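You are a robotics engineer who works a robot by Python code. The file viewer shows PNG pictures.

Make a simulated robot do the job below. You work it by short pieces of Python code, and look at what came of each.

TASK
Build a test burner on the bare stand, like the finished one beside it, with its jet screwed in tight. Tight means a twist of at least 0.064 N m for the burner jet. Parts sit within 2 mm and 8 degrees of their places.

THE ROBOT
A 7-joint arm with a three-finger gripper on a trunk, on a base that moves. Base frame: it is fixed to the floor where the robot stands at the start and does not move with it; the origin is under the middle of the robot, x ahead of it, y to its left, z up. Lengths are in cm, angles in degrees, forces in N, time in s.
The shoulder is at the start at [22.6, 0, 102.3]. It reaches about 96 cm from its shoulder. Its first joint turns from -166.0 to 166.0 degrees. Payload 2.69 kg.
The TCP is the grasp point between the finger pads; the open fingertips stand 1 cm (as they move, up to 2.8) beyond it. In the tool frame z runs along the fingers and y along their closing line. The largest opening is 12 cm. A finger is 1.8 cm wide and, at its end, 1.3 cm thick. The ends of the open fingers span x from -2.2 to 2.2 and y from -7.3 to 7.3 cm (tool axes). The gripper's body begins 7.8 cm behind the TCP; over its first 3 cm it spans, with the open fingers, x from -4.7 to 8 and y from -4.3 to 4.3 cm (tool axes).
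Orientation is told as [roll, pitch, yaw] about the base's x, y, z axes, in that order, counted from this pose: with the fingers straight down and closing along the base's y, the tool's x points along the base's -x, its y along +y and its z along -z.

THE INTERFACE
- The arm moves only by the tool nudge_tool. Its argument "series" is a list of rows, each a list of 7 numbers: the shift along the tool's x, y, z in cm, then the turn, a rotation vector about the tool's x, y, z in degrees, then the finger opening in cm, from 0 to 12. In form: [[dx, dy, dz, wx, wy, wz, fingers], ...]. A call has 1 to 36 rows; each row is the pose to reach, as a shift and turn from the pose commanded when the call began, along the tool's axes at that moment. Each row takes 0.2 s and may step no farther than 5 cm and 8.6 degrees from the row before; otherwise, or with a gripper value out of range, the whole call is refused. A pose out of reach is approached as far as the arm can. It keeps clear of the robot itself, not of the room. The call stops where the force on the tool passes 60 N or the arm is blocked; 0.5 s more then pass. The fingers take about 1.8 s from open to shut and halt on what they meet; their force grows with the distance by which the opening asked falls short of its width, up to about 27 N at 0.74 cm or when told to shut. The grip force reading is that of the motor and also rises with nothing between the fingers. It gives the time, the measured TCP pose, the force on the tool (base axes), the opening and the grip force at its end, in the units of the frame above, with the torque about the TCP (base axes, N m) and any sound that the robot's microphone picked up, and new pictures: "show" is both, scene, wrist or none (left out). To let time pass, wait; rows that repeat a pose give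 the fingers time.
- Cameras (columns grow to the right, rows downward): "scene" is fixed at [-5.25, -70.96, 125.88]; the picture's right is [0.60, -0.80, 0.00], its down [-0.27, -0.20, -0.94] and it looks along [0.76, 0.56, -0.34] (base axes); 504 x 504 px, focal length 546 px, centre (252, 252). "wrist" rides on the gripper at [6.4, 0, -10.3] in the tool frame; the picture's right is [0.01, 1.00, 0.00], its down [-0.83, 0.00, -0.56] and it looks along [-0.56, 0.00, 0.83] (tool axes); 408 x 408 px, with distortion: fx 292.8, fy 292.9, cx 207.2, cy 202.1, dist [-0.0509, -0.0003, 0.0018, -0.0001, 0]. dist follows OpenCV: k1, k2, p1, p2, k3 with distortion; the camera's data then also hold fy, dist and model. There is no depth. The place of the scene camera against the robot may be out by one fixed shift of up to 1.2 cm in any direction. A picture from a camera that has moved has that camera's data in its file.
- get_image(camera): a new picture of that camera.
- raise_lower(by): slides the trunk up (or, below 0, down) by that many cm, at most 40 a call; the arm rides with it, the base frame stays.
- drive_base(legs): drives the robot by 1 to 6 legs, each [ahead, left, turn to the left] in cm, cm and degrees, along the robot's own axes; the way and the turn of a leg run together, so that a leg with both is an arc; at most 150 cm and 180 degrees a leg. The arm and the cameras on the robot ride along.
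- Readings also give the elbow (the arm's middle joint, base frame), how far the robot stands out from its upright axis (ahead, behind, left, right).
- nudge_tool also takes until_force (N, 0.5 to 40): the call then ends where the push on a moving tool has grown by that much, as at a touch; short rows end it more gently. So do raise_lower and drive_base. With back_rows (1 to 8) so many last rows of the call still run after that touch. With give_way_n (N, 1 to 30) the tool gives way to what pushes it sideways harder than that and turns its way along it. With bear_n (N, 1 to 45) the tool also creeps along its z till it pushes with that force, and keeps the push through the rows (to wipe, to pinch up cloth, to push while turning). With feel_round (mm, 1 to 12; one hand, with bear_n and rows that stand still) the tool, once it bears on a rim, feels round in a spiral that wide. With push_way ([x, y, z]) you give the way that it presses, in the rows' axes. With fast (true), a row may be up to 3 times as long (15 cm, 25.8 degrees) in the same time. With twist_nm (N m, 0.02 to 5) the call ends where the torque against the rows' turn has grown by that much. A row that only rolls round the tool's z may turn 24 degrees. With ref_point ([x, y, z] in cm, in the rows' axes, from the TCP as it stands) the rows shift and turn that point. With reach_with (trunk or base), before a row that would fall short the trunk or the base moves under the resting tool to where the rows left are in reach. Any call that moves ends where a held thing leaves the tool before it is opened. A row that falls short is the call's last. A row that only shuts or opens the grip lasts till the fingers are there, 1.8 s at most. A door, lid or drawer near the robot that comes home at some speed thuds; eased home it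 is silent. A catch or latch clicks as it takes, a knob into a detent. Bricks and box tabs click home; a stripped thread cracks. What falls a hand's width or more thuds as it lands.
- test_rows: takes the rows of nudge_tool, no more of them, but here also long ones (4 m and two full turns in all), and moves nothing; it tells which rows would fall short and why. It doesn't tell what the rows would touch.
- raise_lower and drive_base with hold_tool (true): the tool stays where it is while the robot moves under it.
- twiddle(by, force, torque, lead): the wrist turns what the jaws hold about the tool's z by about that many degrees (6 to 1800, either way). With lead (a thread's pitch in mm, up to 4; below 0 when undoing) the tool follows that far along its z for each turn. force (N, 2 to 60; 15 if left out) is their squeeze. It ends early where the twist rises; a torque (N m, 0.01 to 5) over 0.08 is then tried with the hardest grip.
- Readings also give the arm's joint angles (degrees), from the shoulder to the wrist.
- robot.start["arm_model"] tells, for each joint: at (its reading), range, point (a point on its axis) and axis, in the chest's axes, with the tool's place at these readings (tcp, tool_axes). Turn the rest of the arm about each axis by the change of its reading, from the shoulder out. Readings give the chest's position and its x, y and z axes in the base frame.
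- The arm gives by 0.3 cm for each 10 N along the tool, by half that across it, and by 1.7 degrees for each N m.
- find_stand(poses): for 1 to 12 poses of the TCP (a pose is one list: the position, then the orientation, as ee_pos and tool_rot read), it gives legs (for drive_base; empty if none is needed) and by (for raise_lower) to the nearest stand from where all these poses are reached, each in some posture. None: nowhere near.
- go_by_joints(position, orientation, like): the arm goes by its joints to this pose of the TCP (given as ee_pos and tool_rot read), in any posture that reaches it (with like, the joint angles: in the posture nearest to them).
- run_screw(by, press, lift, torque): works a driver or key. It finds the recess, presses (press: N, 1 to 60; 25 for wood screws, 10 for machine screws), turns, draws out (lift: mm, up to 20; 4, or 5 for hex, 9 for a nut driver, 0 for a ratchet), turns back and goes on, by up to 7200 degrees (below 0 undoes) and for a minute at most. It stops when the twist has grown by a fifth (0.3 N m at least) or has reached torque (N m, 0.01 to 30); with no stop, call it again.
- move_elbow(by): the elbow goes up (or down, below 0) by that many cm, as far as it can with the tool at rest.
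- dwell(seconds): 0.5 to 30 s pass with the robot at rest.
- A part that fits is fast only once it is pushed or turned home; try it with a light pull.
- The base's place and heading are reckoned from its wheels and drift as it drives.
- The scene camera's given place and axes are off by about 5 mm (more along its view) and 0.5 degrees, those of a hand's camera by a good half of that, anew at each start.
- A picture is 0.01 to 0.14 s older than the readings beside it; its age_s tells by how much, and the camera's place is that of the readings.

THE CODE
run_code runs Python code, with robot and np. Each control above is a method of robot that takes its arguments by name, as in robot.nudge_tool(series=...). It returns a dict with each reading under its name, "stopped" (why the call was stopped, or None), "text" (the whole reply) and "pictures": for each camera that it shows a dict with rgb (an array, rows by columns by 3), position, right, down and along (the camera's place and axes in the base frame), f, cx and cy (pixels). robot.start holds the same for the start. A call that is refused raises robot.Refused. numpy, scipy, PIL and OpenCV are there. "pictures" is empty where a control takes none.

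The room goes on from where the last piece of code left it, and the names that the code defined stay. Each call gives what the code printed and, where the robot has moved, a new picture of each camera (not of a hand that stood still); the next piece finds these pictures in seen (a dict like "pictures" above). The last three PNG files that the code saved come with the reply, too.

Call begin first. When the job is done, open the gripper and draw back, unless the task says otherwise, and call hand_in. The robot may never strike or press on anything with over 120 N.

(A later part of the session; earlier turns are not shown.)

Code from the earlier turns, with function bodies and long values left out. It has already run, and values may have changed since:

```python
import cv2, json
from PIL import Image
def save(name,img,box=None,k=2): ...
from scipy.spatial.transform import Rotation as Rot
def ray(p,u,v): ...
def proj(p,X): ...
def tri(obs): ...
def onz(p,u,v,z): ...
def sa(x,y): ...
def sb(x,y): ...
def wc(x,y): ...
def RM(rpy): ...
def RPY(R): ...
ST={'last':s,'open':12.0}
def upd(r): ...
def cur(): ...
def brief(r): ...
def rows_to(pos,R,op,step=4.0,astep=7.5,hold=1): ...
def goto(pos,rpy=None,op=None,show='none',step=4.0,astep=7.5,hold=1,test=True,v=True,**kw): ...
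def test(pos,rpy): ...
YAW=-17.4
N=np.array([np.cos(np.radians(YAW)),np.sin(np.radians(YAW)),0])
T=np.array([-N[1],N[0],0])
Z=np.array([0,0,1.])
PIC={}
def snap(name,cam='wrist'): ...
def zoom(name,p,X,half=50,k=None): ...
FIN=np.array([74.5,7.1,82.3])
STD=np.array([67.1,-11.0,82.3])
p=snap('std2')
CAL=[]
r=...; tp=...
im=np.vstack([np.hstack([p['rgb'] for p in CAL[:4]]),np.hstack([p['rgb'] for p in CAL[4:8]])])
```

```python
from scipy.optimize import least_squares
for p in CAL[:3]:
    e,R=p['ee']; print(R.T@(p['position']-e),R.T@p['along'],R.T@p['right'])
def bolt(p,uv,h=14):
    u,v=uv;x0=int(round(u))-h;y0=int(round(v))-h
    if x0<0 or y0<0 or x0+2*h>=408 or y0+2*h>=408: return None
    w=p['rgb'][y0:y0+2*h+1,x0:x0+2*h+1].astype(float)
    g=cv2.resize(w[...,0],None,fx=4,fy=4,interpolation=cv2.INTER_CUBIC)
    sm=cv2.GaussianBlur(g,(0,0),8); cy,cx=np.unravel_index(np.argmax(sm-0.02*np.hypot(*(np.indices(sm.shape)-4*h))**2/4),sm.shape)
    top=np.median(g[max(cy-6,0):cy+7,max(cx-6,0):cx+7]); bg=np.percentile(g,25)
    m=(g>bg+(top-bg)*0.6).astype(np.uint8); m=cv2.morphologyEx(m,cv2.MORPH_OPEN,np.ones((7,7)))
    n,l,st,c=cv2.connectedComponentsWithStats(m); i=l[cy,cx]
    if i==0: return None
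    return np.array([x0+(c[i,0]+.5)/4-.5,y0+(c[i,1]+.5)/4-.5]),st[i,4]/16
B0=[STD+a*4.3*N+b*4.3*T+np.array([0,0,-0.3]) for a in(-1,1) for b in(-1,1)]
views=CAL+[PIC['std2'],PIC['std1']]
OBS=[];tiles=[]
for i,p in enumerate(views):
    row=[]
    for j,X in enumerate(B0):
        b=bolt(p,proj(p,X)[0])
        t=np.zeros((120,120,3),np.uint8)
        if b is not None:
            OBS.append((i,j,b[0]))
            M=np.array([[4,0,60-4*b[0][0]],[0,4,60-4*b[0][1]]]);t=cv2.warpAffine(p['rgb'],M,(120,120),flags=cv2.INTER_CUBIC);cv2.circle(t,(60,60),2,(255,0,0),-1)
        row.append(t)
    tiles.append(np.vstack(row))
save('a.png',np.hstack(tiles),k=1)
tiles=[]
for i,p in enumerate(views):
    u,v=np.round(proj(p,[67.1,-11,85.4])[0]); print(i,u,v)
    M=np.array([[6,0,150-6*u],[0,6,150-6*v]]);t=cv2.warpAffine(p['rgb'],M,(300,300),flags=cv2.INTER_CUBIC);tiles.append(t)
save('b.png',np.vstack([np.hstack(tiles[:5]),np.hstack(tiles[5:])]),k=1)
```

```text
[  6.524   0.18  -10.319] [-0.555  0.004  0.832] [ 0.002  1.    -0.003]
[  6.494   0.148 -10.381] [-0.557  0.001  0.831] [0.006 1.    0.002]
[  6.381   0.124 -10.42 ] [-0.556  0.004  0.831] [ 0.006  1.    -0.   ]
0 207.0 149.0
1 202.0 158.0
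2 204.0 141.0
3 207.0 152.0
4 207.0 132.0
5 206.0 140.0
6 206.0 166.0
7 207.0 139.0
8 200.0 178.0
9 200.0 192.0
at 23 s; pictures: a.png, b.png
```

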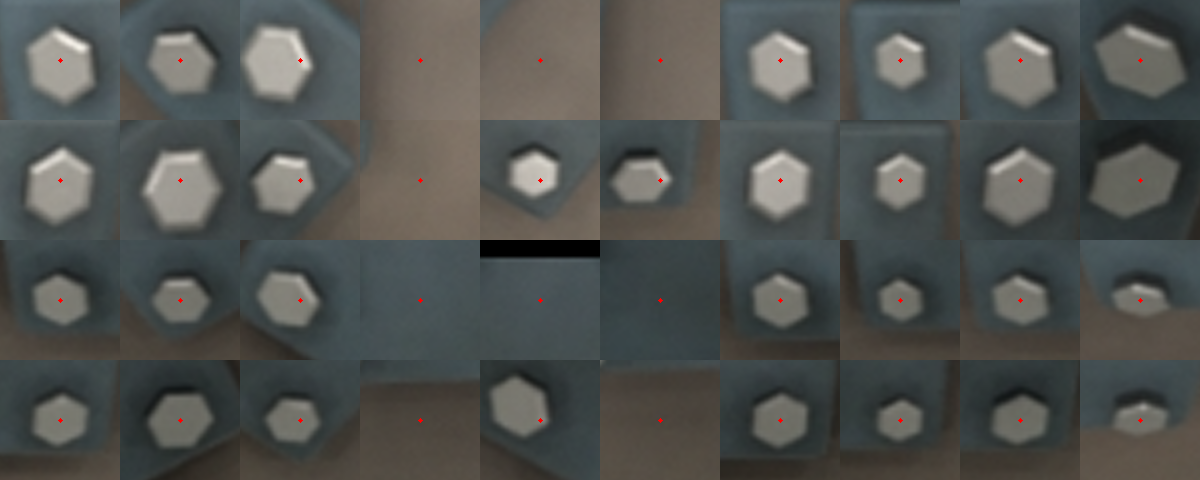

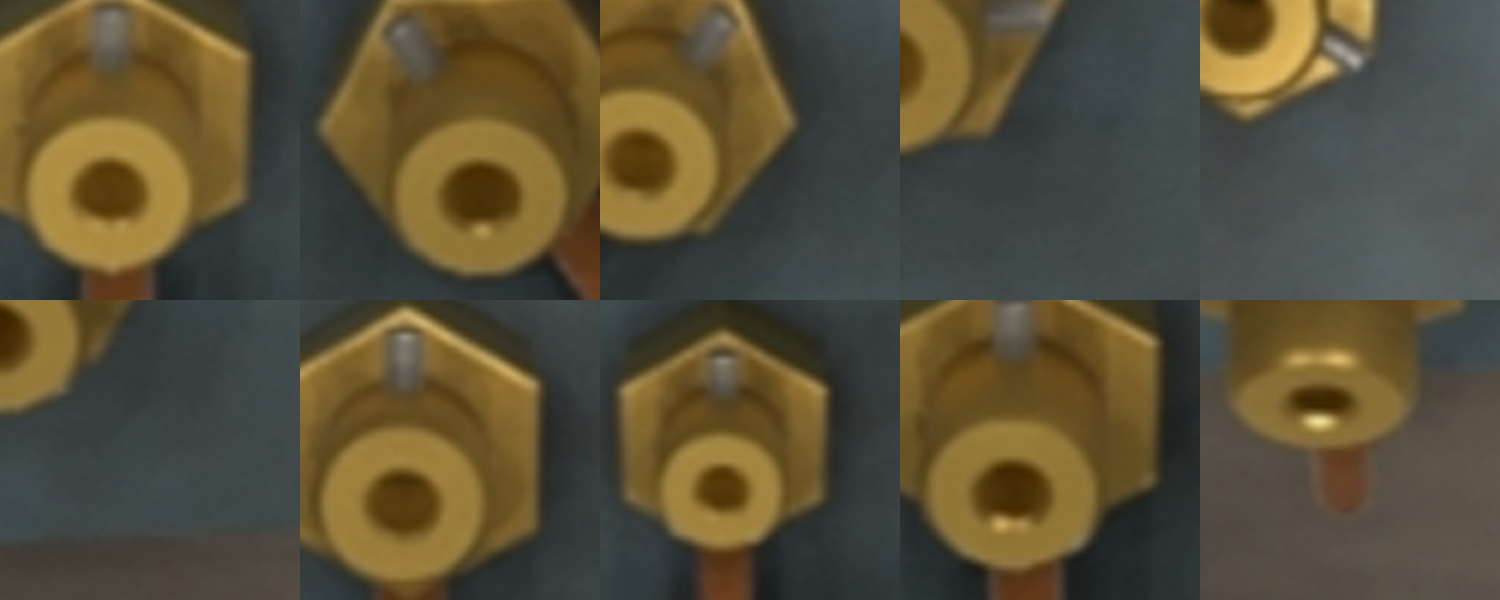

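```python
guess={0:[(127,66),(275,66),(144,192),(261,192)],1:[(109,123),(233,36),(189,218),(297,162)],2:[(171,24),(279,114),(102,137),(201,200)],3:[(259,35),(253,178),(96,44),(127,183)],4:[(282,77),(210,174),None,(107,117)],5:[None,(251,145),(90,18),(130,150)],6:[(130,93),(269,93),(142,218),(260,218)],7:[(147,78),(258,78),(157,175),(249,175)],8:[(118,91),(271,90),(137,214),(257,214)]}
def bolt2(p,uv,h=13):
    u,v=uv;x0=int(round(u))-h;y0=int(round(v))-h
    w=p['rgb'][y0:y0+2*h+1,x0:x0+2*h+1].astype(float)
    g=cv2.resize(w[...,0],None,fx=4,fy=4,interpolation=cv2.INTER_CUBIC);c=4*h+2
    top=np.median(g[c-8:c+8,c-8:c+8]); bg=np.percentile(g,30)
    m=(g>bg+(top-bg)*0.6).astype(np.uint8); m=cv2.morphologyEx(m,cv2.MORPH_OPEN,np.ones((7,7)))
    n,l,st,cc=cv2.connectedComponentsWithStats(m); i=l[c,c]
    return np.array([x0+(cc[i,0]+.5)/4-.5,y0+(cc[i,1]+.5)/4-.5])
def edgefit(p,uv,r0,r1,ch=None,sign=-1,angs=None):
    g=p['rgb'].astype(np.float32); g=g[...,0] if ch is None else g@np.array(ch,np.float32)
    from scipy.ndimage import map_coordinates,gaussian_filter1d
    c=np.array(uv,float)
    for it in range(3):
        pts=[]
        for a in (np.radians(np.arange(0,360,6)) if angs is None else np.radians(angs)):
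            rr=np.arange(r0,r1,0.1); pr=map_coordinates(g,[c[1]+rr*np.sin(a),c[0]+rr*np.cos(a)],order=3,mode='nearest')
            d=sign*gaussian_filter1d(pr,4,order=1); k=np.argmax(d); pts.append(c+rr[k]*np.array([np.cos(a),np.sin(a)]))
        pts=np.array(pts)
        def res(q): return (np.hypot((pts[:,0]-q[0])/q[2],(pts[:,1]-q[1])/q[3])-1)*q[2]
        q=least_squares(res,[c[0],c[1],(r0+r1)/2,(r0+r1)/2],loss='cauchy',f_scale=0.2).x; c=q[:2]
    return q
hg={0:(200.4,156),1:(207,165.7),2:(185.7,143),3:(179.5,138),4:(188.7,110),5:(180,121),6:(198.3,175),7:(202.5,146),8:(193.7,185.3)}
OBS=[];tiles=[]
for i in guess:
    p=views[i];row=[]
    for j in range(5):
        t=np.zeros((150,150,3),np.uint8);b=None
        if j<4 and guess[i][j]: b=bolt2(p,guess[i][j])
        if j==4:
            R_=13.5*(10/13.5 if i==7 else 1); q=edgefit(p,hg[i],R_-3.5,R_+3.5); b=q[:2]; print(i,q)
        if b is not None:
            OBS.append((i,j,b))
            M=np.array([[4,0,75-4*b[0]],[0,4,75-4*b[1]]]);t=cv2.warpAffine(p['rgb'],M,(150,150),flags=cv2.INTER_CUBIC);cv2.circle(t,(75,75),2,(255,0,0),-1)
            if j==4: cv2.ellipse(t,(75,75),(int(4*q[2]),int(4*q[3])),0,0,360,(255,0,0),1)
        row.append(t)
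    tiles.append(np.vstack(row))
save('a.png',np.hstack(tiles),k=1)
CAMP=np.array([6.4,0,-10.3])
def camR(p): return np.stack([p['right'],p['down'],p['along']],1)
def fix(p,x):
    q=dict(p);Rc=camR(p); q['position']=p['position']+Rc@x[:3]; Rn=Rc@Rot.from_rotvec(x[3:6],degrees=True).as_matrix()
    q['right'],q['down'],q['along']=Rn.T; return q
RC0=np.mean([p['ee'][1].T@camR(p) for p in PIC.values()],0);U,_,Vt=np.linalg.svd(RC0);RC0=U@Vt
CP0=np.mean([p['ee'][1].T@(p['position']-p['ee'][0]) for p in PIC.values()],0);print(CP0,RC0)
def viaee(p):
    q=dict(p);e,R=p['ee'];q['position']=e+R@CP0;q['right'],q['down'],q['along']=(R@RC0).T;return q
for mode in (0,1):
    vs=[viaee(p) if mode else p for p in views]
    def res(x):
        X=x[6:].reshape(-1,3)
        return np.concatenate([proj(fix(vs[i],x),X[j])[0]-b for i,j,b in OBS]+[x[:3]/0.3*.5,x[3:6]/0.3*.5])
    x0=np.concatenate([np.zeros(6),np.ravel(B0),[68,-11.3,85.4]])
    o=least_squares(res,x0); print(mode,'rms',np.sqrt(np.mean(o.fun[:-6]**2)),o.x[:6]); print(o.x[6:].reshape(-1,3))
    print(o.fun[:-6].reshape(-1,2).T.round(1))
```

```text
0 [200.038 156.305  13.611  12.669]
1 [206.954 165.812  14.253  12.921]
2 [185.331 143.361  13.009  12.316]
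3 [178.569 137.711  15.073  14.253]
4 [188.185 109.801  13.175  13.051]
5 [179.181 120.962  14.595  12.482]
6 [197.911 175.062  13.431  12.818]
7 [202.175 145.868  10.007   9.48 ]
8 [193.464 185.257  14.131  12.358]
[  6.428   0.152 -10.342] [[ 0.004 -0.831 -0.556]
 [ 1.     0.003  0.002]
 [ 0.    -0.556  0.831]]
0 rms 0.7141064517741187 [ 0.334  0.228  0.334  0.    -0.316  0.025]
[[ 62.584 -14.44   81.286]
 [ 65.236  -5.951  81.178]
 [ 71.137 -17.169  81.131]
 [ 73.766  -8.622  81.2  ]
 [ 68.198 -11.545  84.47 ]]
[[-0.7 -0.9 -0.4 -0.4 -0.6  0.1  0.4  0.2  0.2  0.   0.3  0.1  0.2  0.3  0.2  0.7  0.5  0.5  0.8  0.6  0.4 -0.   0.  -0.4  0.1 -0.4  0.1 -0.   0.9
   1.   0.6  0.7  0.8 -0.5 -0.6 -0.4 -0.4 -0.7 -0.7 -0.9 -0.5 -0.5 -0.8]
 [ 1.1  0.8  0.6  0.6  0.7 -1.2 -1.1 -0.8 -0.6 -1.4  0.3 -0.2 -0.3 -0.2 -0.3  0.4 -0.2 -0.6 -0.4 -0.3 -0.6 -0.8 -1.1 -1.1  1.3  0.7  1.1  1.6  1.2
   1.5  1.2  1.3  1.5 -0.  -0.3 -0.3 -0.1 -0.3 -0.6 -0.9 -0.7 -0.7 -0.9]]
1 rms 0.5468592283043103 [ 0.079  0.2    0.263 -0.396 -0.179  0.642]
[[ 62.593 -14.554  81.473]
 [ 65.291  -6.158  81.523]
 [ 71.035 -17.29   81.465]
 [ 73.745  -8.874  81.504]
 [ 68.195 -11.742  84.686]]
[[ 0.3  0.5  0.3  0.2  0.4  0.3  0.7  0.5  0.6  0.9 -0.6  0.1 -0.7 -0.1 -0.4 -1.2 -0.8 -1.1 -0.7 -0.8 -0.1  0.  -0.2 -0.1  0.8  1.2  0.6  1.4  0.5
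   0.5  0.3  0.1  0.6  0.1  0.1  0.1 -0.   0.1 -1.1 -1.2 -0.6 -0.8 -0.8]
 [-0.6 -0.2 -0.4 -0.2 -0.1  0.4  0.7  0.4  0.7  0.9 -0.4 -0.3  0.3  0.1  0.   0.1 -0.4  0.1 -0.3 -0.5  1.   0.8  0.8  0.9 -0.1 -0.2 -0.4 -0.5 -0.5
  -0.2 -0.3 -0.3 -0.1 -0.1  0.1 -0.2  0.   0.1 -0.1 -0.2 -0.1 -0.4 -0.2]]
at 23 s; pictures: a.png
```

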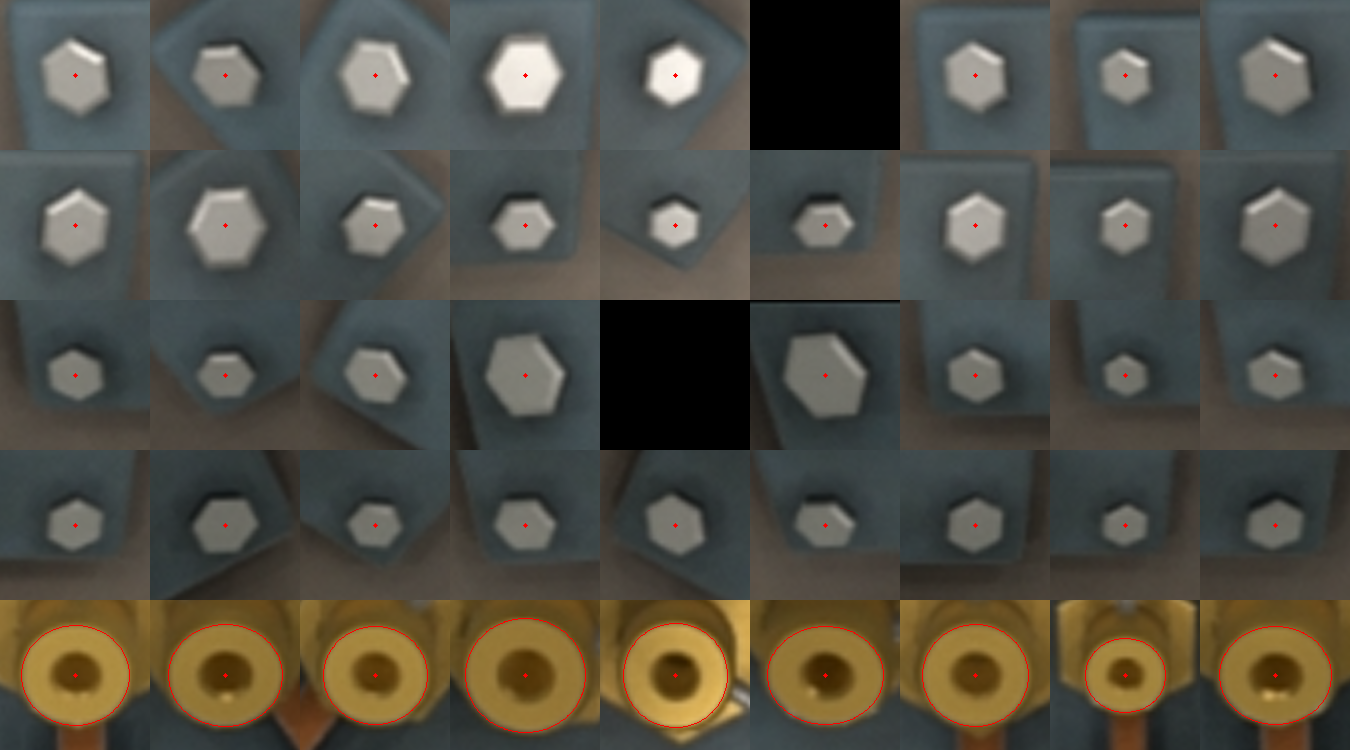

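```python
r=robot.get_image(camera='wrist'); print({k:v for k,v in r.items() if k!='pictures'}); print(r['pictures']['wrist']['position'],PIC['cal7']['position'])
def mk(p,e,R,cp,rc):
    q=dict(p);q['position']=e+R@cp;q['right'],q['down'],q['along']=(R@rc).T;return q
for p in views:
    e,R=p['ee']; print(R.T@(p['position']-e)-CP0,Rot.from_matrix(R.T@camR(p)@RC0.T).as_rotvec(degrees=True))
idx=sorted(guess)
def BA(x,split=False):
    cp=CP0+x[:3]; rc=RC0@Rot.from_rotvec(x[3:6],degrees=True).as_matrix(); X=x[6:21].reshape(-1,3); D=x[21:].reshape(-1,6)
    out=[];V={};a=[];b=[]
    for k,i in enumerate(idx):
        e,R=views[i]['ee']; e2=e+D[k,:3]; R2=Rot.from_rotvec(D[k,3:],degrees=True).as_matrix()@R
        V[i]=mk(views[i],e2,R2,cp,rc)
        a.append(D[k].copy())
        b.append(np.r_[e2+R2@CP0-views[i]['position'],Rot.from_matrix(R2@RC0@camR(views[i]).T).as_rotvec(degrees=True)])
    im=np.array([proj(V[i],X[j])[0]-bb for i,j,bb in OBS]);a=np.array(a);b=np.array(b);sg=np.array([.05]*3+[.15]*3)
    if split: return im,a,b,cp,rc,X
    return np.r_[im.ravel()/0.2,(a/sg).ravel(),(b/sg).ravel(),x[:3]/0.3,x[3:6]/0.3]
x0=np.r_[np.zeros(6),o.x[6:],np.zeros(6*len(idx))]
o2=least_squares(BA,x0); im,a,b,CP,RC,XS=BA(o2.x,True)
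print('img rms',im.std(),'\nee',a.std(0),'\ncam',b.std(0)); print(CP,o2.x[3:6]);print(XS)
cov=np.linalg.inv(o2.jac.T@o2.jac);print(np.sqrt(np.diag(cov))[:21]); print(a);print(b)
```

```text
{'stopped': None, 'text': 'taken', 'taken': ''}
[ 59.06  -8.42 106.23] [ 59.06  -8.42 106.23]
[0.097 0.027 0.023] [-0.187  0.049  0.092]
[ 0.066 -0.005 -0.039] [ 0.112 -0.036 -0.101]
[-0.047 -0.029 -0.078] [-0.023  0.014 -0.123]
[-0.164 -0.19   0.081] [-0.013 -0.033 -0.03 ]
[-0.302 -0.218 -0.006] [-0.102 -0.05  -0.03 ]
[-0.054 -0.042  0.165] [-0.112  0.072  0.039]
[0.082 0.036 0.099] [0.15  0.032 0.083]
[ 0.01   0.117 -0.044] [ 0.023 -0.011  0.055]
[0.053 0.007 0.034] [ 0.093 -0.063 -0.033]
[ 0.215  0.259 -0.021] [-0.048 -0.101 -0.012]
img rms 0.05238754061030527 
ee [0.049 0.051 0.042 0.064 0.053 0.065] 
cam [0.05  0.048 0.032 0.071 0.051 0.046]
[  6.064   0.316 -10.237] [-0.155 -0.079  0.043]
[[ 62.62  -14.551  81.374]
 [ 65.246  -6.081  81.363]
 [ 71.101 -17.198  81.387]
 [ 73.739  -8.727  81.393]
 [ 68.202 -11.65   84.624]]
[0.061 0.041 0.151 0.125 0.163 0.224 0.041 0.039 0.144 0.031 0.04  0.146 0.049 0.053 0.145 0.053 0.042 0.147 0.022 0.022 0.135]
[[-0.031  0.029 -0.006  0.079 -0.041 -0.038]
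 [-0.011  0.042  0.031 -0.028 -0.032 -0.013]
 [ 0.013 -0.005  0.05  -0.012  0.038  0.148]
 [ 0.121  0.034 -0.081 -0.025  0.043  0.058]
 [ 0.061  0.165  0.011 -0.103  0.108  0.039]
 [ 0.001  0.068 -0.07   0.038  0.113  0.001]
 [-0.015  0.038 -0.026 -0.078 -0.023 -0.082]
 [ 0.013  0.037  0.017 -0.053  0.014 -0.046]
 [-0.053 -0.033 -0.028 -0.142  0.011  0.052]]
[[ 0.047 -0.036  0.015 -0.114 -0.031  0.055]
 [ 0.03   0.001 -0.013  0.072 -0.094 -0.113]
 [-0.028 -0.007 -0.023 -0.029  0.017  0.026]
 [-0.1   -0.052  0.004 -0.06   0.042  0.027]
 [-0.047 -0.164  0.016 -0.124 -0.004  0.01 ]
 [-0.055 -0.013  0.075  0.065 -0.022  0.01 ]
 [ 0.066 -0.005  0.053  0.068 -0.102 -0.028]
 [-0.008 -0.063 -0.027 -0.028  0.018  0.009]
 [-0.004 -0.035  0.001 -0.034  0.043  0.019]]
at 23 s; pictures: none, as the robot has not moved
```

```python
def BA(x,split=False):
    cp=CAMP+x[:3]; rc=RC0@Rot.from_rotvec(x[3:6],degrees=True).as_matrix(); X=x[6:21].reshape(-1,3); bias=x[21:24]; nom=x[24:27]; D=x[27:].reshape(-1,6)
    V={};a=[];b=[]
    for k,i in enumerate(idx):
        e,R=views[i]['ee']; e2=e+D[k,:3]; R2=Rot.from_rotvec(D[k,3:],degrees=True).as_matrix()@R
        V[i]=mk(views[i],e2,R2,cp,rc)
        a.append(D[k].copy())
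        b.append(np.r_[e2+bias+R2@(CAMP+nom)-views[i]['position'],Rot.from_matrix(R2@RC0@camR(views[i]).T).as_rotvec(degrees=True)])
    im=np.array([proj(V[i],X[j])[0]-bb for i,j,bb in OBS]);a=np.array(a);b=np.array(b);sg=np.array([.04]*3+[.07]*3)
    if split: return im,a,b,cp,rc,X,bias,nom
    return np.r_[im.ravel()/0.1,(a/sg).ravel(),(b/sg).ravel(),x[:3]/0.3,x[3:6]/0.3,bias/0.3,nom/0.03]
x0=np.r_[np.zeros(6),o.x[6:],np.zeros(6+6*len(idx))]
o2=least_squares(BA,x0); im,a,b,CP,RC,XS,bias,nom=BA(o2.x,True)
print('img rms',im.std(),'\nee',a.std(0),'\ncam',b.std(0)); print(CP,o2.x[3:6],bias,nom);print(XS)
cov=np.linalg.inv(o2.jac.T@o2.jac);print(np.sqrt(np.diag(cov))[:27]); print(np.c_[a,b])
def cal(p): return mk(p,*p['ee'],CP,RC)
JET=np.array([53.0,-35.0,82.5])
goto([56,-22,100],[0,0,YAW])
tp=JET-2*N;tp[2]=100
test(tp,[0,0,YAW])
goto(tp,[0,0,YAW]); p=snap('j0'); save('a.png',p['rgb'],k=2.5)
```

```text
img rms 0.0443393680508551 
ee [0.037 0.029 0.044 0.055 0.028 0.063] 
cam [0.031 0.044 0.034 0.051 0.034 0.047]
[  6.042   0.246 -10.184] [-0.121 -0.078  0.124] [-0.005  0.183  0.012] [ 0.015  0.    -0.007]
[[ 62.62  -14.617  81.34 ]
 [ 65.256  -6.153  81.326]
 [ 71.094 -17.274  81.34 ]
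 [ 73.745  -8.809  81.348]
 [ 68.202 -11.728  84.589]]
[0.041 0.031 0.116 0.069 0.125 0.176 0.031 0.03  0.107 0.025 0.03  0.108 0.037 0.04  0.107 0.038 0.033 0.108 0.019 0.019 0.103 0.023 0.023 0.035
 0.019 0.019 0.029]
[[-0.013  0.013  0.006  0.102 -0.009 -0.035  0.033 -0.022  0.01  -0.091  0.     0.058]
 [ 0.039  0.015  0.046 -0.022  0.012 -0.014 -0.024  0.048 -0.016  0.079 -0.05  -0.114]
 [-0.017 -0.027  0.063  0.006  0.012  0.142 -0.004  0.013 -0.036 -0.011 -0.009  0.019]
 [ 0.055 -0.031 -0.076  0.019 -0.013  0.037 -0.035  0.019 -0.021 -0.016 -0.014  0.007]
 [-0.     0.05   0.027 -0.008  0.066  0.008  0.019 -0.062  0.    -0.03  -0.045 -0.021]
 [-0.069 -0.003 -0.063  0.024  0.071 -0.038  0.009  0.073  0.064  0.051 -0.065 -0.029]
 [ 0.014  0.024 -0.011 -0.069  0.024 -0.08   0.061  0.015  0.048  0.077 -0.055 -0.026]
 [ 0.03   0.011  0.024 -0.018  0.014 -0.035 -0.029 -0.062 -0.04   0.006  0.018  0.02 ]
 [-0.039 -0.049 -0.016 -0.104  0.008  0.062 -0.03  -0.025 -0.008  0.004  0.04   0.03 ]]
{'t': 24.6, 'stopped': None, 'ee_pos': [55.84, -21.72, 100.09], 'tool_rot': [-0.1, 0.1, -17.5], 'wrist_force': [0.4, 0.1, 0.1], 'ft_torque': [-0.03, 0.01, -0.01], 'opening': 12.0, 'grip_force': 0.0, 'joint angles': [-30.3, 112.1, 70.0, 114.0, 61.3, 97.8, 107.9]}
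every row is in reach
{'t': 26.0, 'stopped': None, 'ee_pos': [51.39, -34.45, 100.07], 'tool_rot': [-0.1, 0.2, -17.4], 'wrist_force': [0.7, -0.4, -0.6], 'ft_torque': [0.03, 0.01, -0.01], 'opening': 12.0, 'grip_force': 0.0, 'joint angles': [-7.9, 113.5, 75.3, 104.7, 63.2, 97.1, 95.9]}
at 26 s; pictures: scene, wrist, a.png
```

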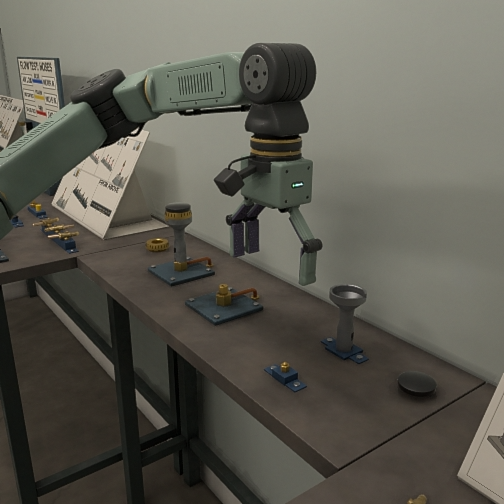

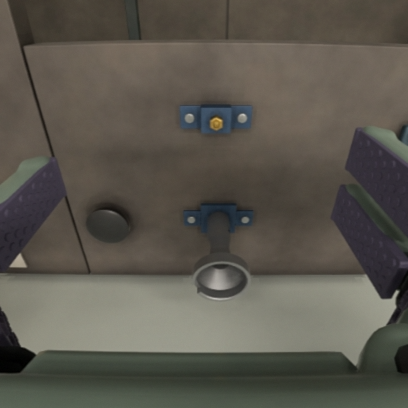

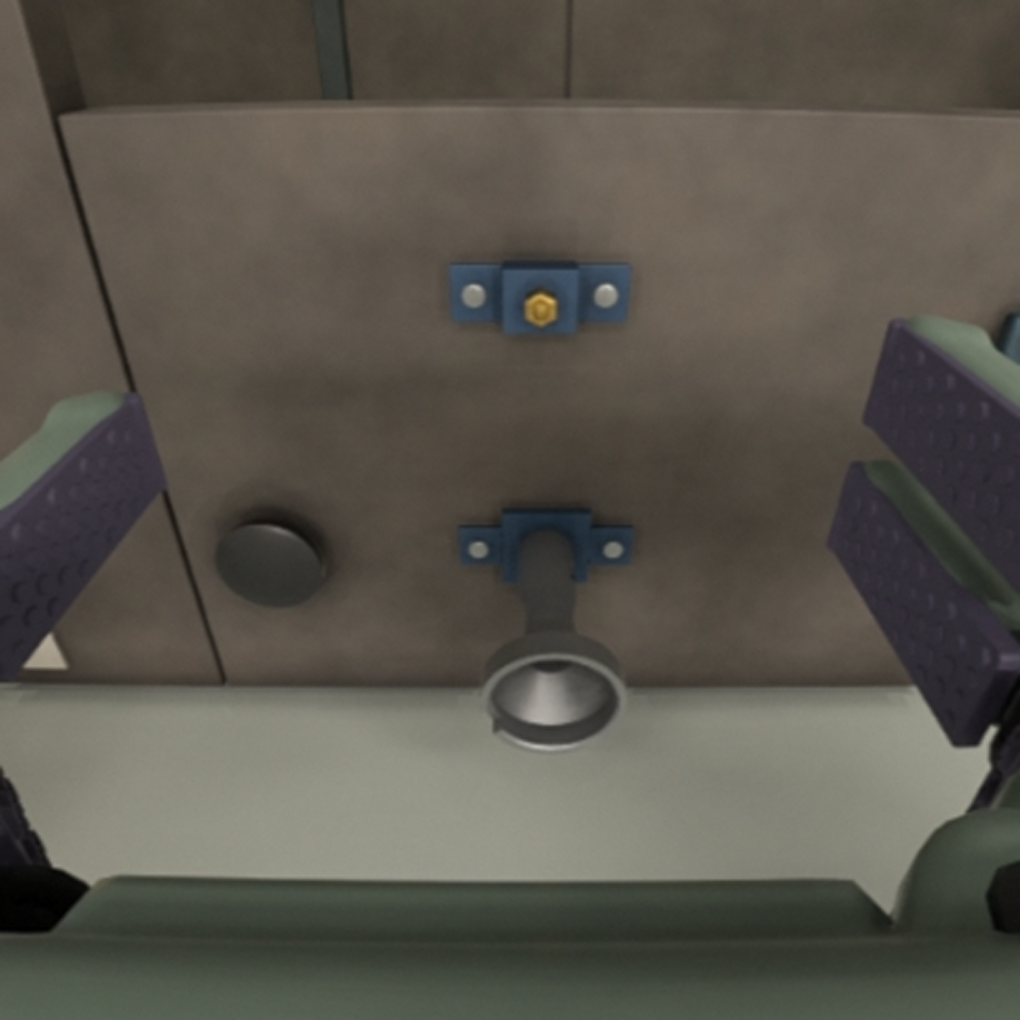

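```python
J=onz(cal(p),216,123.5,83);print(J)
tp=J-3*N;tp[2]=85.5
goto(tp+3*Z,[0,0,YAW],v=False)
goto(tp,[0,-35,YAW],hold=2); p=snap('j1'); fj1=zoom('a.png',cal(p),J-0.5*Z,50,10)
tp=J.copy();tp[2]=88
goto(tp,[0,0,YAW],hold=2); p=snap('j2'); fj2=zoom('b.png',cal(p),J-0.5*Z,50,10)
goto(tp+2*Z,[0,0,YAW],op=1.2,hold=10); p=snap('f12'); save('c.png',p['rgb'],k=2.5); snap('f12s','scene')
```

```text
[ 54.736 -34.384  83.   ]
{'t': 28.9, 'stopped': None, 'ee_pos': [51.89, -33.5, 85.51], 'tool_rot': [0.1, -34.9, -17.4], 'wrist_force': [0.1, 0.1, 0.0], 'ft_torque': [0.0, -0.01, -0.01], 'opening': 12.0, 'grip_force': 0.0, 'joint angles': [-7.1, 108.4, 93.4, 135.4, 112.0, 87.7, 65.9]}
a.png origin 152 107 k 10
{'t': 30.6, 'stopped': None, 'ee_pos': [54.72, -34.33, 87.9], 'tool_rot': [-0.4, -0.1, -17.7], 'wrist_force': [0.1, 0.1, -0.4], 'ft_torque': [0.05, -0.03, 0.0], 'opening': 12.0, 'grip_force': 0.0, 'joint angles': [-8.8, 101.5, 84.6, 108.6, 77.3, 91.0, 97.2]}
b.png origin 153 87 k 10
{'t': 32.9, 'stopped': None, 'ee_pos': [54.6, -34.35, 90.14], 'tool_rot': [0.1, 0.1, -17.3], 'wrist_force': [-0.7, -0.4, 0.2], 'ft_torque': [0.01, -0.01, 0.02], 'opening': 1.21, 'grip_force': 0.1, 'joint angles': [-8.2, 103.2, 82.8, 107.3, 75.3, 92.9, 97.1]}
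at 33 s; pictures: scene, wrist, a.png, b.png, c.png
```

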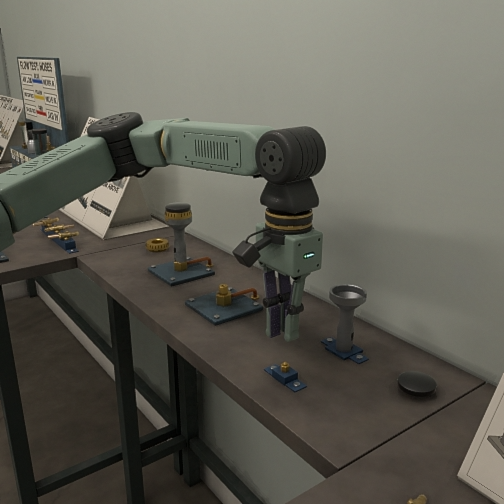

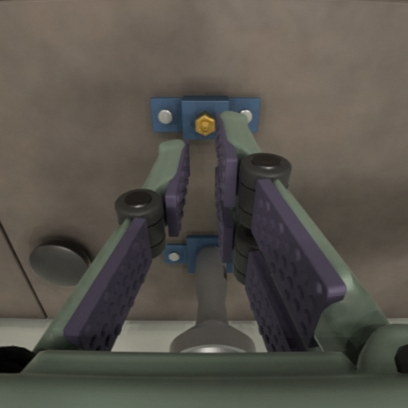

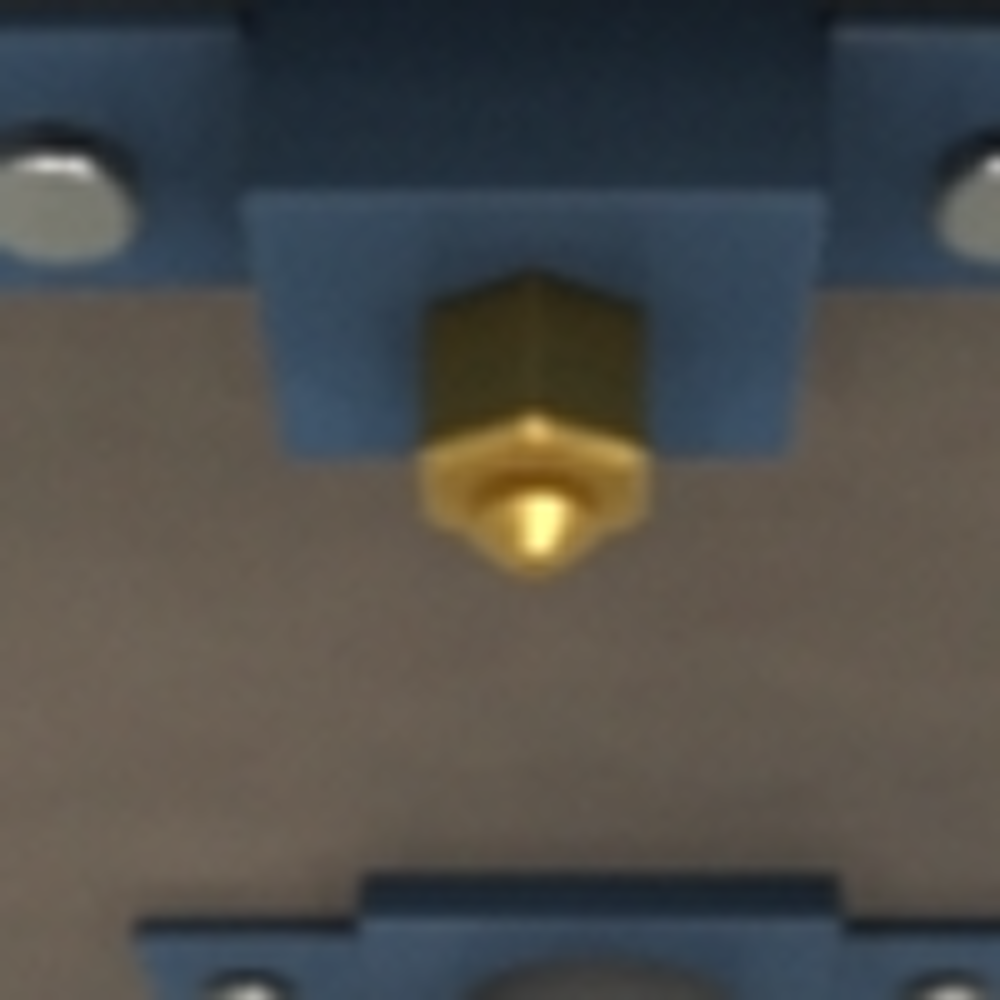

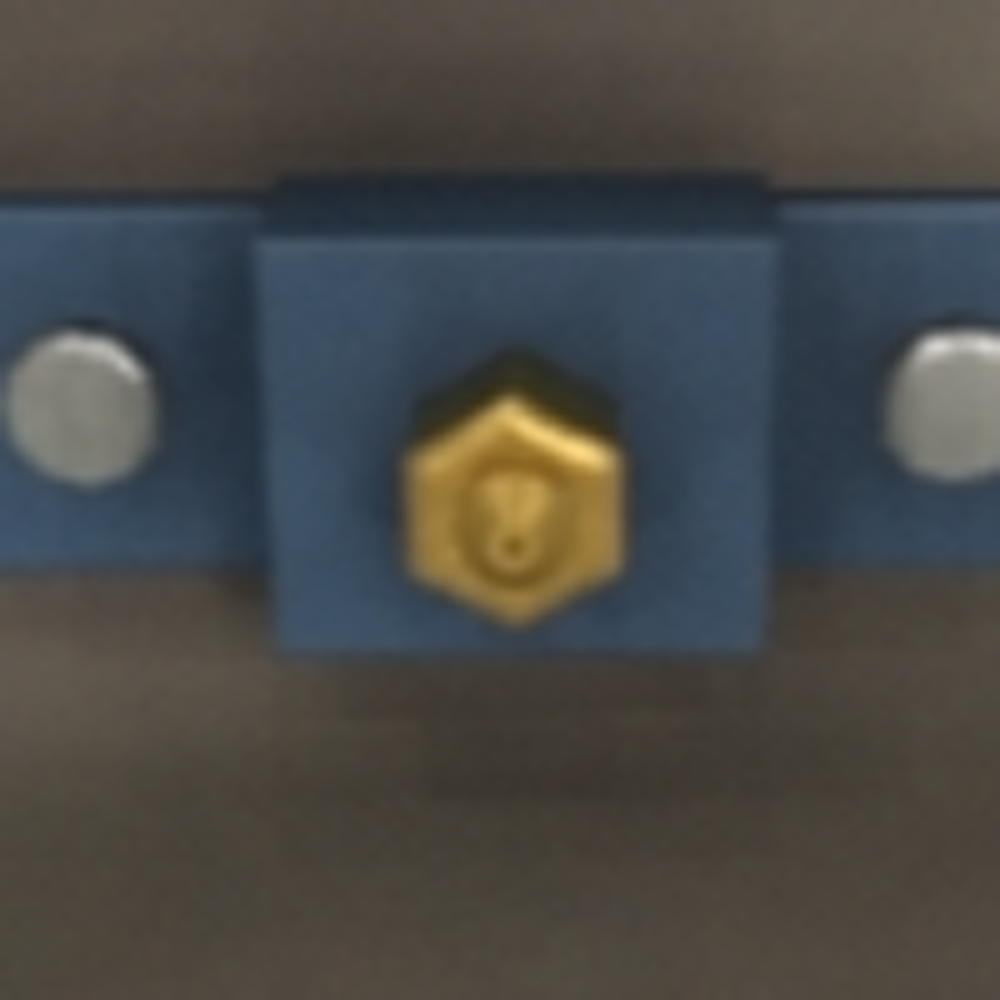

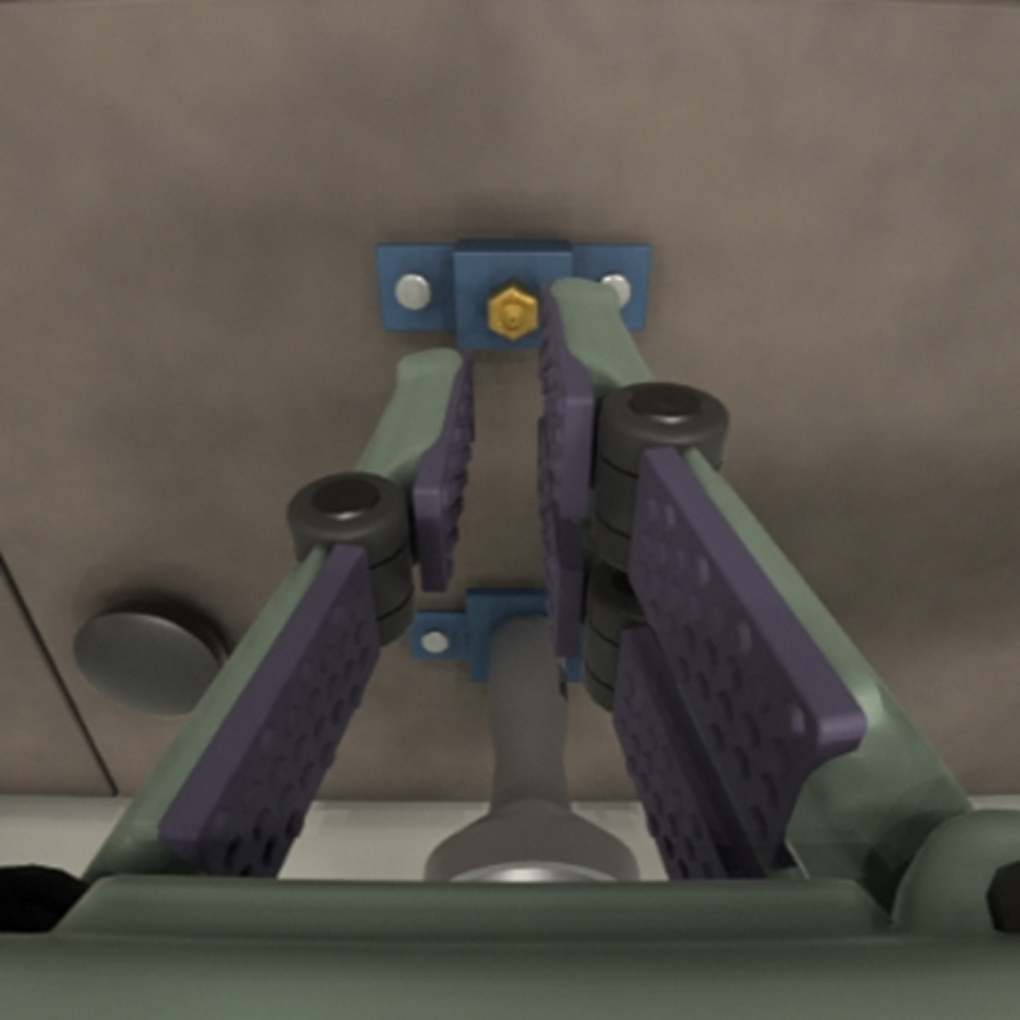

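```python
p1=cal(PIC['j1']);p2=cal(PIC['j2'])
for n,a,b in [('front top',(535,418),(513,392)),('front bot',(535,272),(516,345)),('tip',(535,565),(514,547)),('blk',(245,192),(256,238)),('blk',(825,197),(778,240)),('blk',(285,458),(277,655)),('blk',(790,458),(767,653)),('hexL',(420,460),(405,458)),('hexR',(650,462),(626,455))]:
    X,e=tri([(p1,*fj1(*a)),(p2,*fj2(*b))]);print(n,X,e,'N,T',X@N,X@T)
TOOLCAM=mk(PIC['j1'],np.zeros(3),np.eye(3),CP,RC)
def ony(u,v,y):
    o,d=ray(TOOLCAM,u,v);return o+d*(y-o[1])/d[1]
def onx(u,v,x):
    o,d=ray(TOOLCAM,u,v);return o+d*(x-o[0])/d[0]
g=lambda x,y:((x+.5)/2.5-.5,(y+.5)/2.5-.5)
for a,y in [((893,322),6),((866,418),6),((852,465),6),((830,542),6),((137,395),-6),((165,485),-6)]: print(a,ony(*g(*a),y))
for a,x in [((470,355),.9),((545,287),2.2),((440,488),.9),((568,395),2.2)]: print(a,onx(*g(*a),x))
f=zoom('a.png',PIC['f12'],(205,190),84,6)
f=zoom('b.png',PIC['f12s'],(285,325),64,8)
```

```text
front top [ 54.243 -34.117  82.271] [0.032 0.032] N,T 61.963049228238916 -16.335356720822464
front bot [ 54.285 -34.131  81.335] [0.03 0.03] N,T 62.00767085654653 -16.335830250857004
tip [ 54.934 -34.332  82.744] [0.028 0.028] N,T 62.68639643438505 -16.333468887768056
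blk [ 53.256 -35.376  81.258] [0.026 0.026] N,T 61.39793808166287 -17.831602675625753
blk [ 54.162 -32.513  81.28 ] [0.029 0.029] N,T 61.40665899103805 -14.828616297687274
blk [ 55.723 -36.159  81.303] [0.029 0.029] N,T 63.98603866504822 -17.84143655790941
blk [ 56.615 -33.261  81.309] [0.02 0.02] N,T 63.97106298599869 -14.80898076389693
hexL [ 54.414 -34.813  82.303] [0.029 0.029] N,T 62.3343535511288 -16.948083391535622
hexR [ 54.757 -33.628  82.329] [0.022 0.022] N,T 62.30787887219507 -15.714626631351049
(893, 322) [2.242 6.    0.562]
(866, 418) [0.592 6.    0.558]
(852, 465) [-0.322  6.     0.573]
(830, 542) [-1.963  6.     0.557]
(137, 395) [ 0.968 -6.     0.622]
(165, 485) [-0.783 -6.     0.634]
(470, 355) [ 0.9   -0.639  2.407]
(545, 287) [2.2   0.699 2.267]
(440, 488) [ 0.9   -0.779 -2.113]
(568, 395) [ 2.2    0.85  -2.041]
a.png origin 121 106 k 6
b.png origin 221 261 k 8
at 33 s; pictures: a.png, b.png
```

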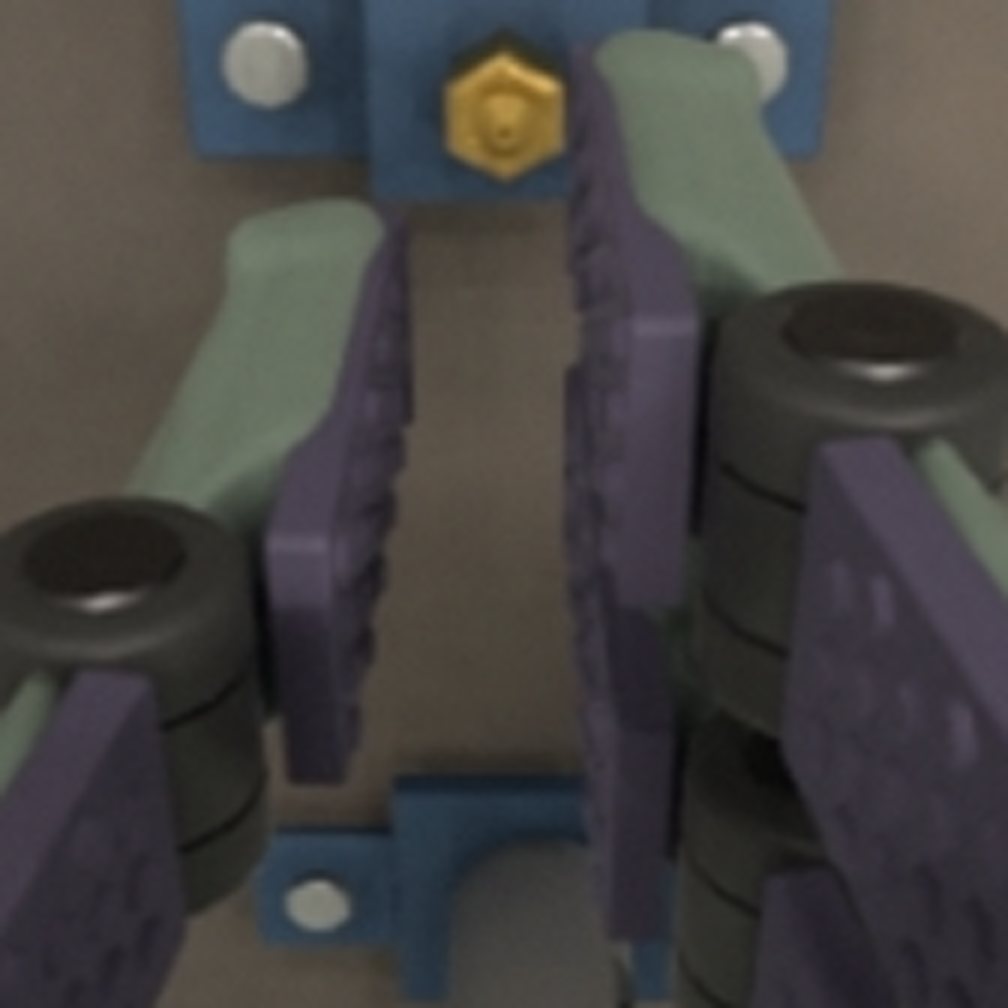

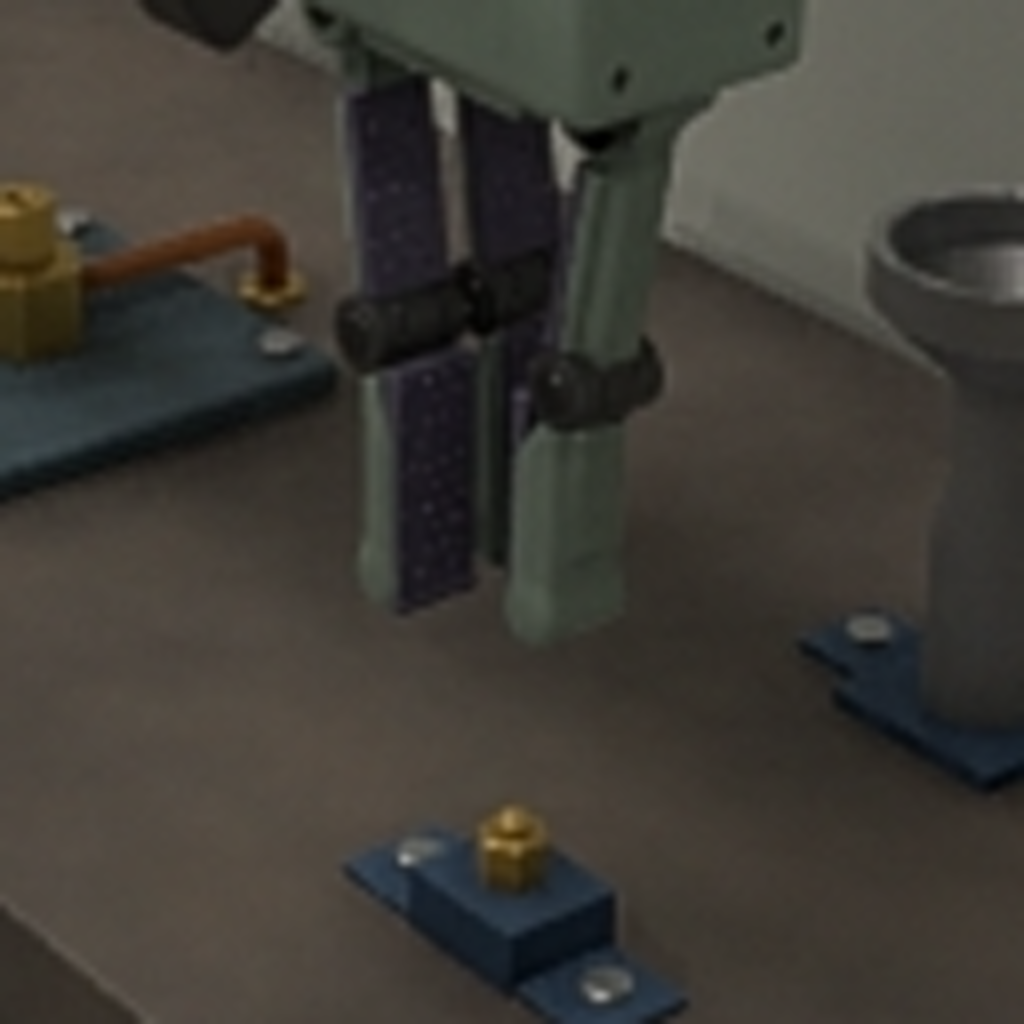

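```python
JC=np.array([54.93,-34.33,82.3])
def rel(d=(0,0,0),w=(0,0,0),op=None,n=1,hold=1,v=True,**kw):
    if op is None: op=ST['open']
    ST['open']=op
    rows=[[float(x) for x in list(np.array(d)*i/n)+list(np.array(w)*i/n)+[op]] for i in range(1,n+1)]
    r=upd(robot.nudge_tool(series=rows+[rows[-1]]*hold,**kw))
    if v: brief(r)
    return r
def mark(name,p,pts,center,half=40,k=12,lines=()):
    u,v=proj(p,center)[0] if len(center)==3 else center
    x0=int(np.clip(round(u)-half,0,p['rgb'].shape[1]-2*half));y0=int(np.clip(round(v)-half,0,p['rgb'].shape[0]-2*half))
    im=cv2.resize(p['rgb'][y0:y0+2*half,x0:x0+2*half],None,fx=k,fy=k,interpolation=cv2.INTER_CUBIC)
    tr=lambda X:np.round((proj(p,X)-[x0,y0]+.5)*k-.5).astype(np.int32)
    if len(pts):
        for q in tr(pts): cv2.circle(im,(int(q[0]),int(q[1])),3,(255,0,0),-1)
    for L in lines: cv2.polylines(im,[tr(L)],False,(0,255,255),1,cv2.LINE_AA)
    Image.fromarray(im).save(name); print(name,'origin',x0,y0,'k',k)
    return lambda x,y:(x0+(x+.5)/k-.5,y0+(y+.5)/k-.5)
def hexa(c,af=1.2,a0=YAW): return np.array([c+af/np.sqrt(3)*np.array([np.cos(a),np.sin(a),0]) for a in np.radians(a0+np.arange(0,361,60))])
def circ(c,r,n=48): return np.array([np.array(c)+r*np.array([np.cos(a),np.sin(a),0]) for a in np.linspace(0,2*np.pi,n+1)])
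goto([JC[0],JC[1],86.2],[0,0,YAW],op=2.2,hold=4)
p=cal(snap('j3'))
f=mark('a.png',p,[JC+0.45*Z],JC,lines=[hexa(JC)])
```

```text
{'t': 34.0, 'stopped': None, 'ee_pos': [55.15, -34.25, 86.31], 'tool_rot': [0.1, 0.1, -17.3], 'wrist_force': [-0.3, -0.5, 0.3], 'ft_torque': [0.0, 0.01, 0.0], 'opening': 2.2, 'grip_force': 0.1, 'joint angles': [-8.3, 100.6, 86.5, 108.2, 78.9, 90.1, 97.1]}
a.png origin 159 103 k 12
at 34 s; pictures: scene, wrist, a.png
```

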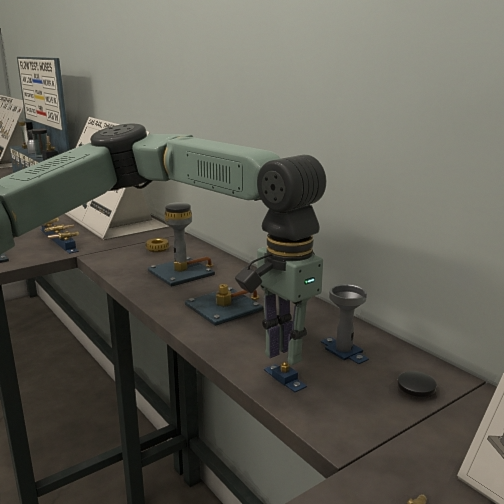

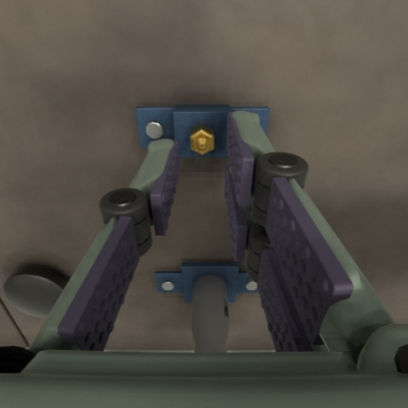

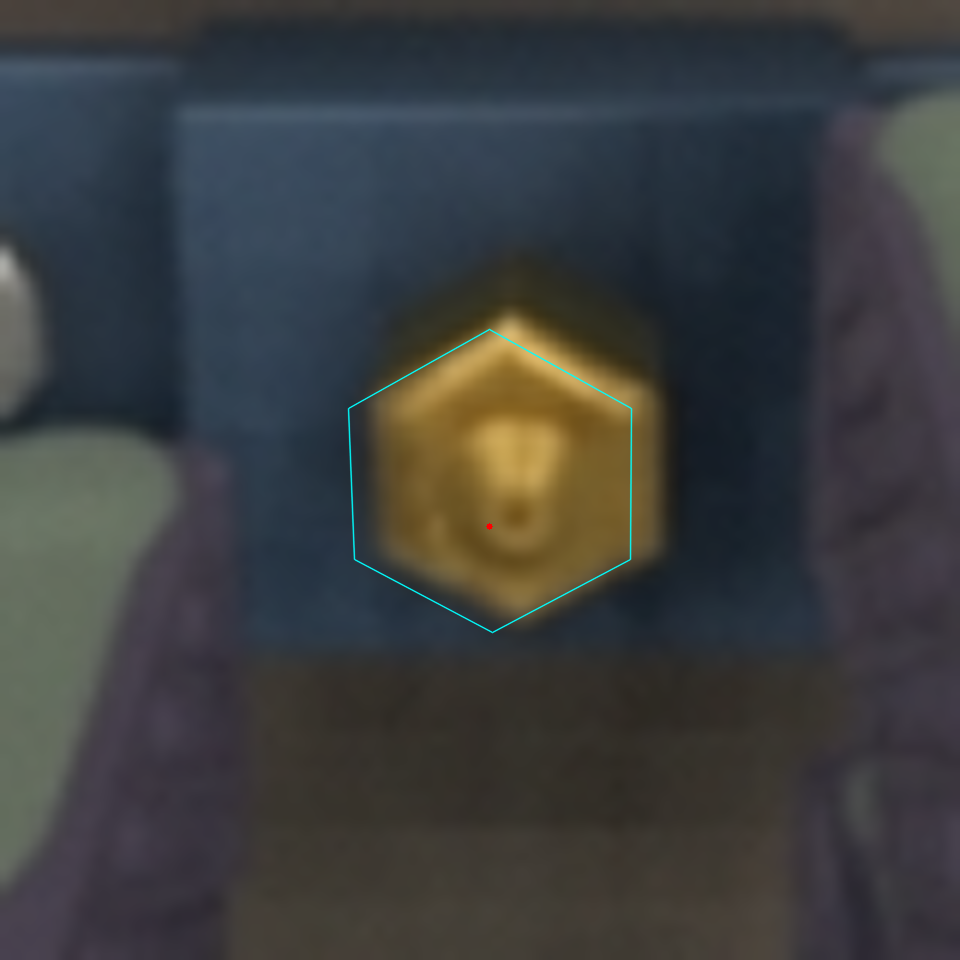

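```python
def intool(p,u,v,z):
    X=onz(p,u,v,z); e,R=p['ee']; return R.T@(X-e)
d=intool(p,*f(515,515),82.75); print(d)
rel([d[0],d[1],1.2],hold=2)
p=cal(snap('j4'))
f=mark('a.png',p,[p['ee'][0]*[1,1,0]+82.75*Z],JC,lines=[hexa(p['ee'][0]*[1,1,0]+82.3*Z)])
r=rel([0,0,1.6],n=16,hold=0,until_force=2.5);print(r['text'])
p=cal(snap('j5'))
f=mark('b.png',p,[p['ee'][0]*[1,1,0]+82.75*Z],JC,lines=[hexa(p['ee'][0]*[1,1,0]+82.3*Z)])
```

```text
[ 0.229 -0.037  3.56 ]
{'t': 34.7, 'stopped': None, 'ee_pos': [54.9, -34.33, 84.89], 'tool_rot': [0.2, 0.1, -17.3], 'wrist_force': [0.5, 0.0, 0.7], 'ft_torque': [-0.03, -0.05, -0.02], 'opening': 2.2, 'grip_force': 0.1, 'joint angles': [-8.4, 99.7, 87.7, 109.1, 80.1, 89.1, 96.5]}
a.png origin 162 119 k 12
{'t': 37.4, 'stopped': "stopped in row 11: the force on the tool changed by as much as was asked; the commanded pose now lies on the row's line, as far along as the tool got", 'ee_pos': [54.79, -34.14, 84.21], 'tool_rot': [0.1, 0.1, -17.3], 'wrist_force': [1.1, 0.1, 0.7], 'ft_torque': [0.0, -0.03, 0.02], 'opening': 2.2, 'grip_force': 0.1, 'joint angles': [-8.3, 99.2, 88.4, 109.3, 80.8, 88.5, 96.3]}
t: 37.4
ee_pos: [54.79, -34.14, 84.21]
tool_rot: [0.1, 0.1, -17.3]
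wrist_force: [1.1, 0.1, 0.7]
ft_torque: [0.0, -0.03, 0.02]
opening: 2.2
grip_force: 0.1
joint angles: [-8.3, 99.2, 88.4, 109.3, 80.8, 88.5, 96.3]
elbow: [57.98, 1.48, 108.25]
joints allow a turn about the tool's z of: [70.0, -270.0]
trunk travel left (down, up): [-60.0, 1.3]
robot x, y, heading: [-0.07, 0.45, -0.1]
stands out: [64.4, 30.6, 30.6, 39.1]
chest position: [12.54, -0.1, 102.28]
chest axes: [[1.0, 0.0, 0.0], [0.0, 1.0, 0.0], [0.0, 0.0, 1.0]]
stopped in row 11: the force on the tool changed by as much as was asked; the commanded pose now lies on the row's line, as far along as the tool got
b.png origin 159 128 k 12
at 37 s; pictures: scene, wrist, a.png, b.png
```

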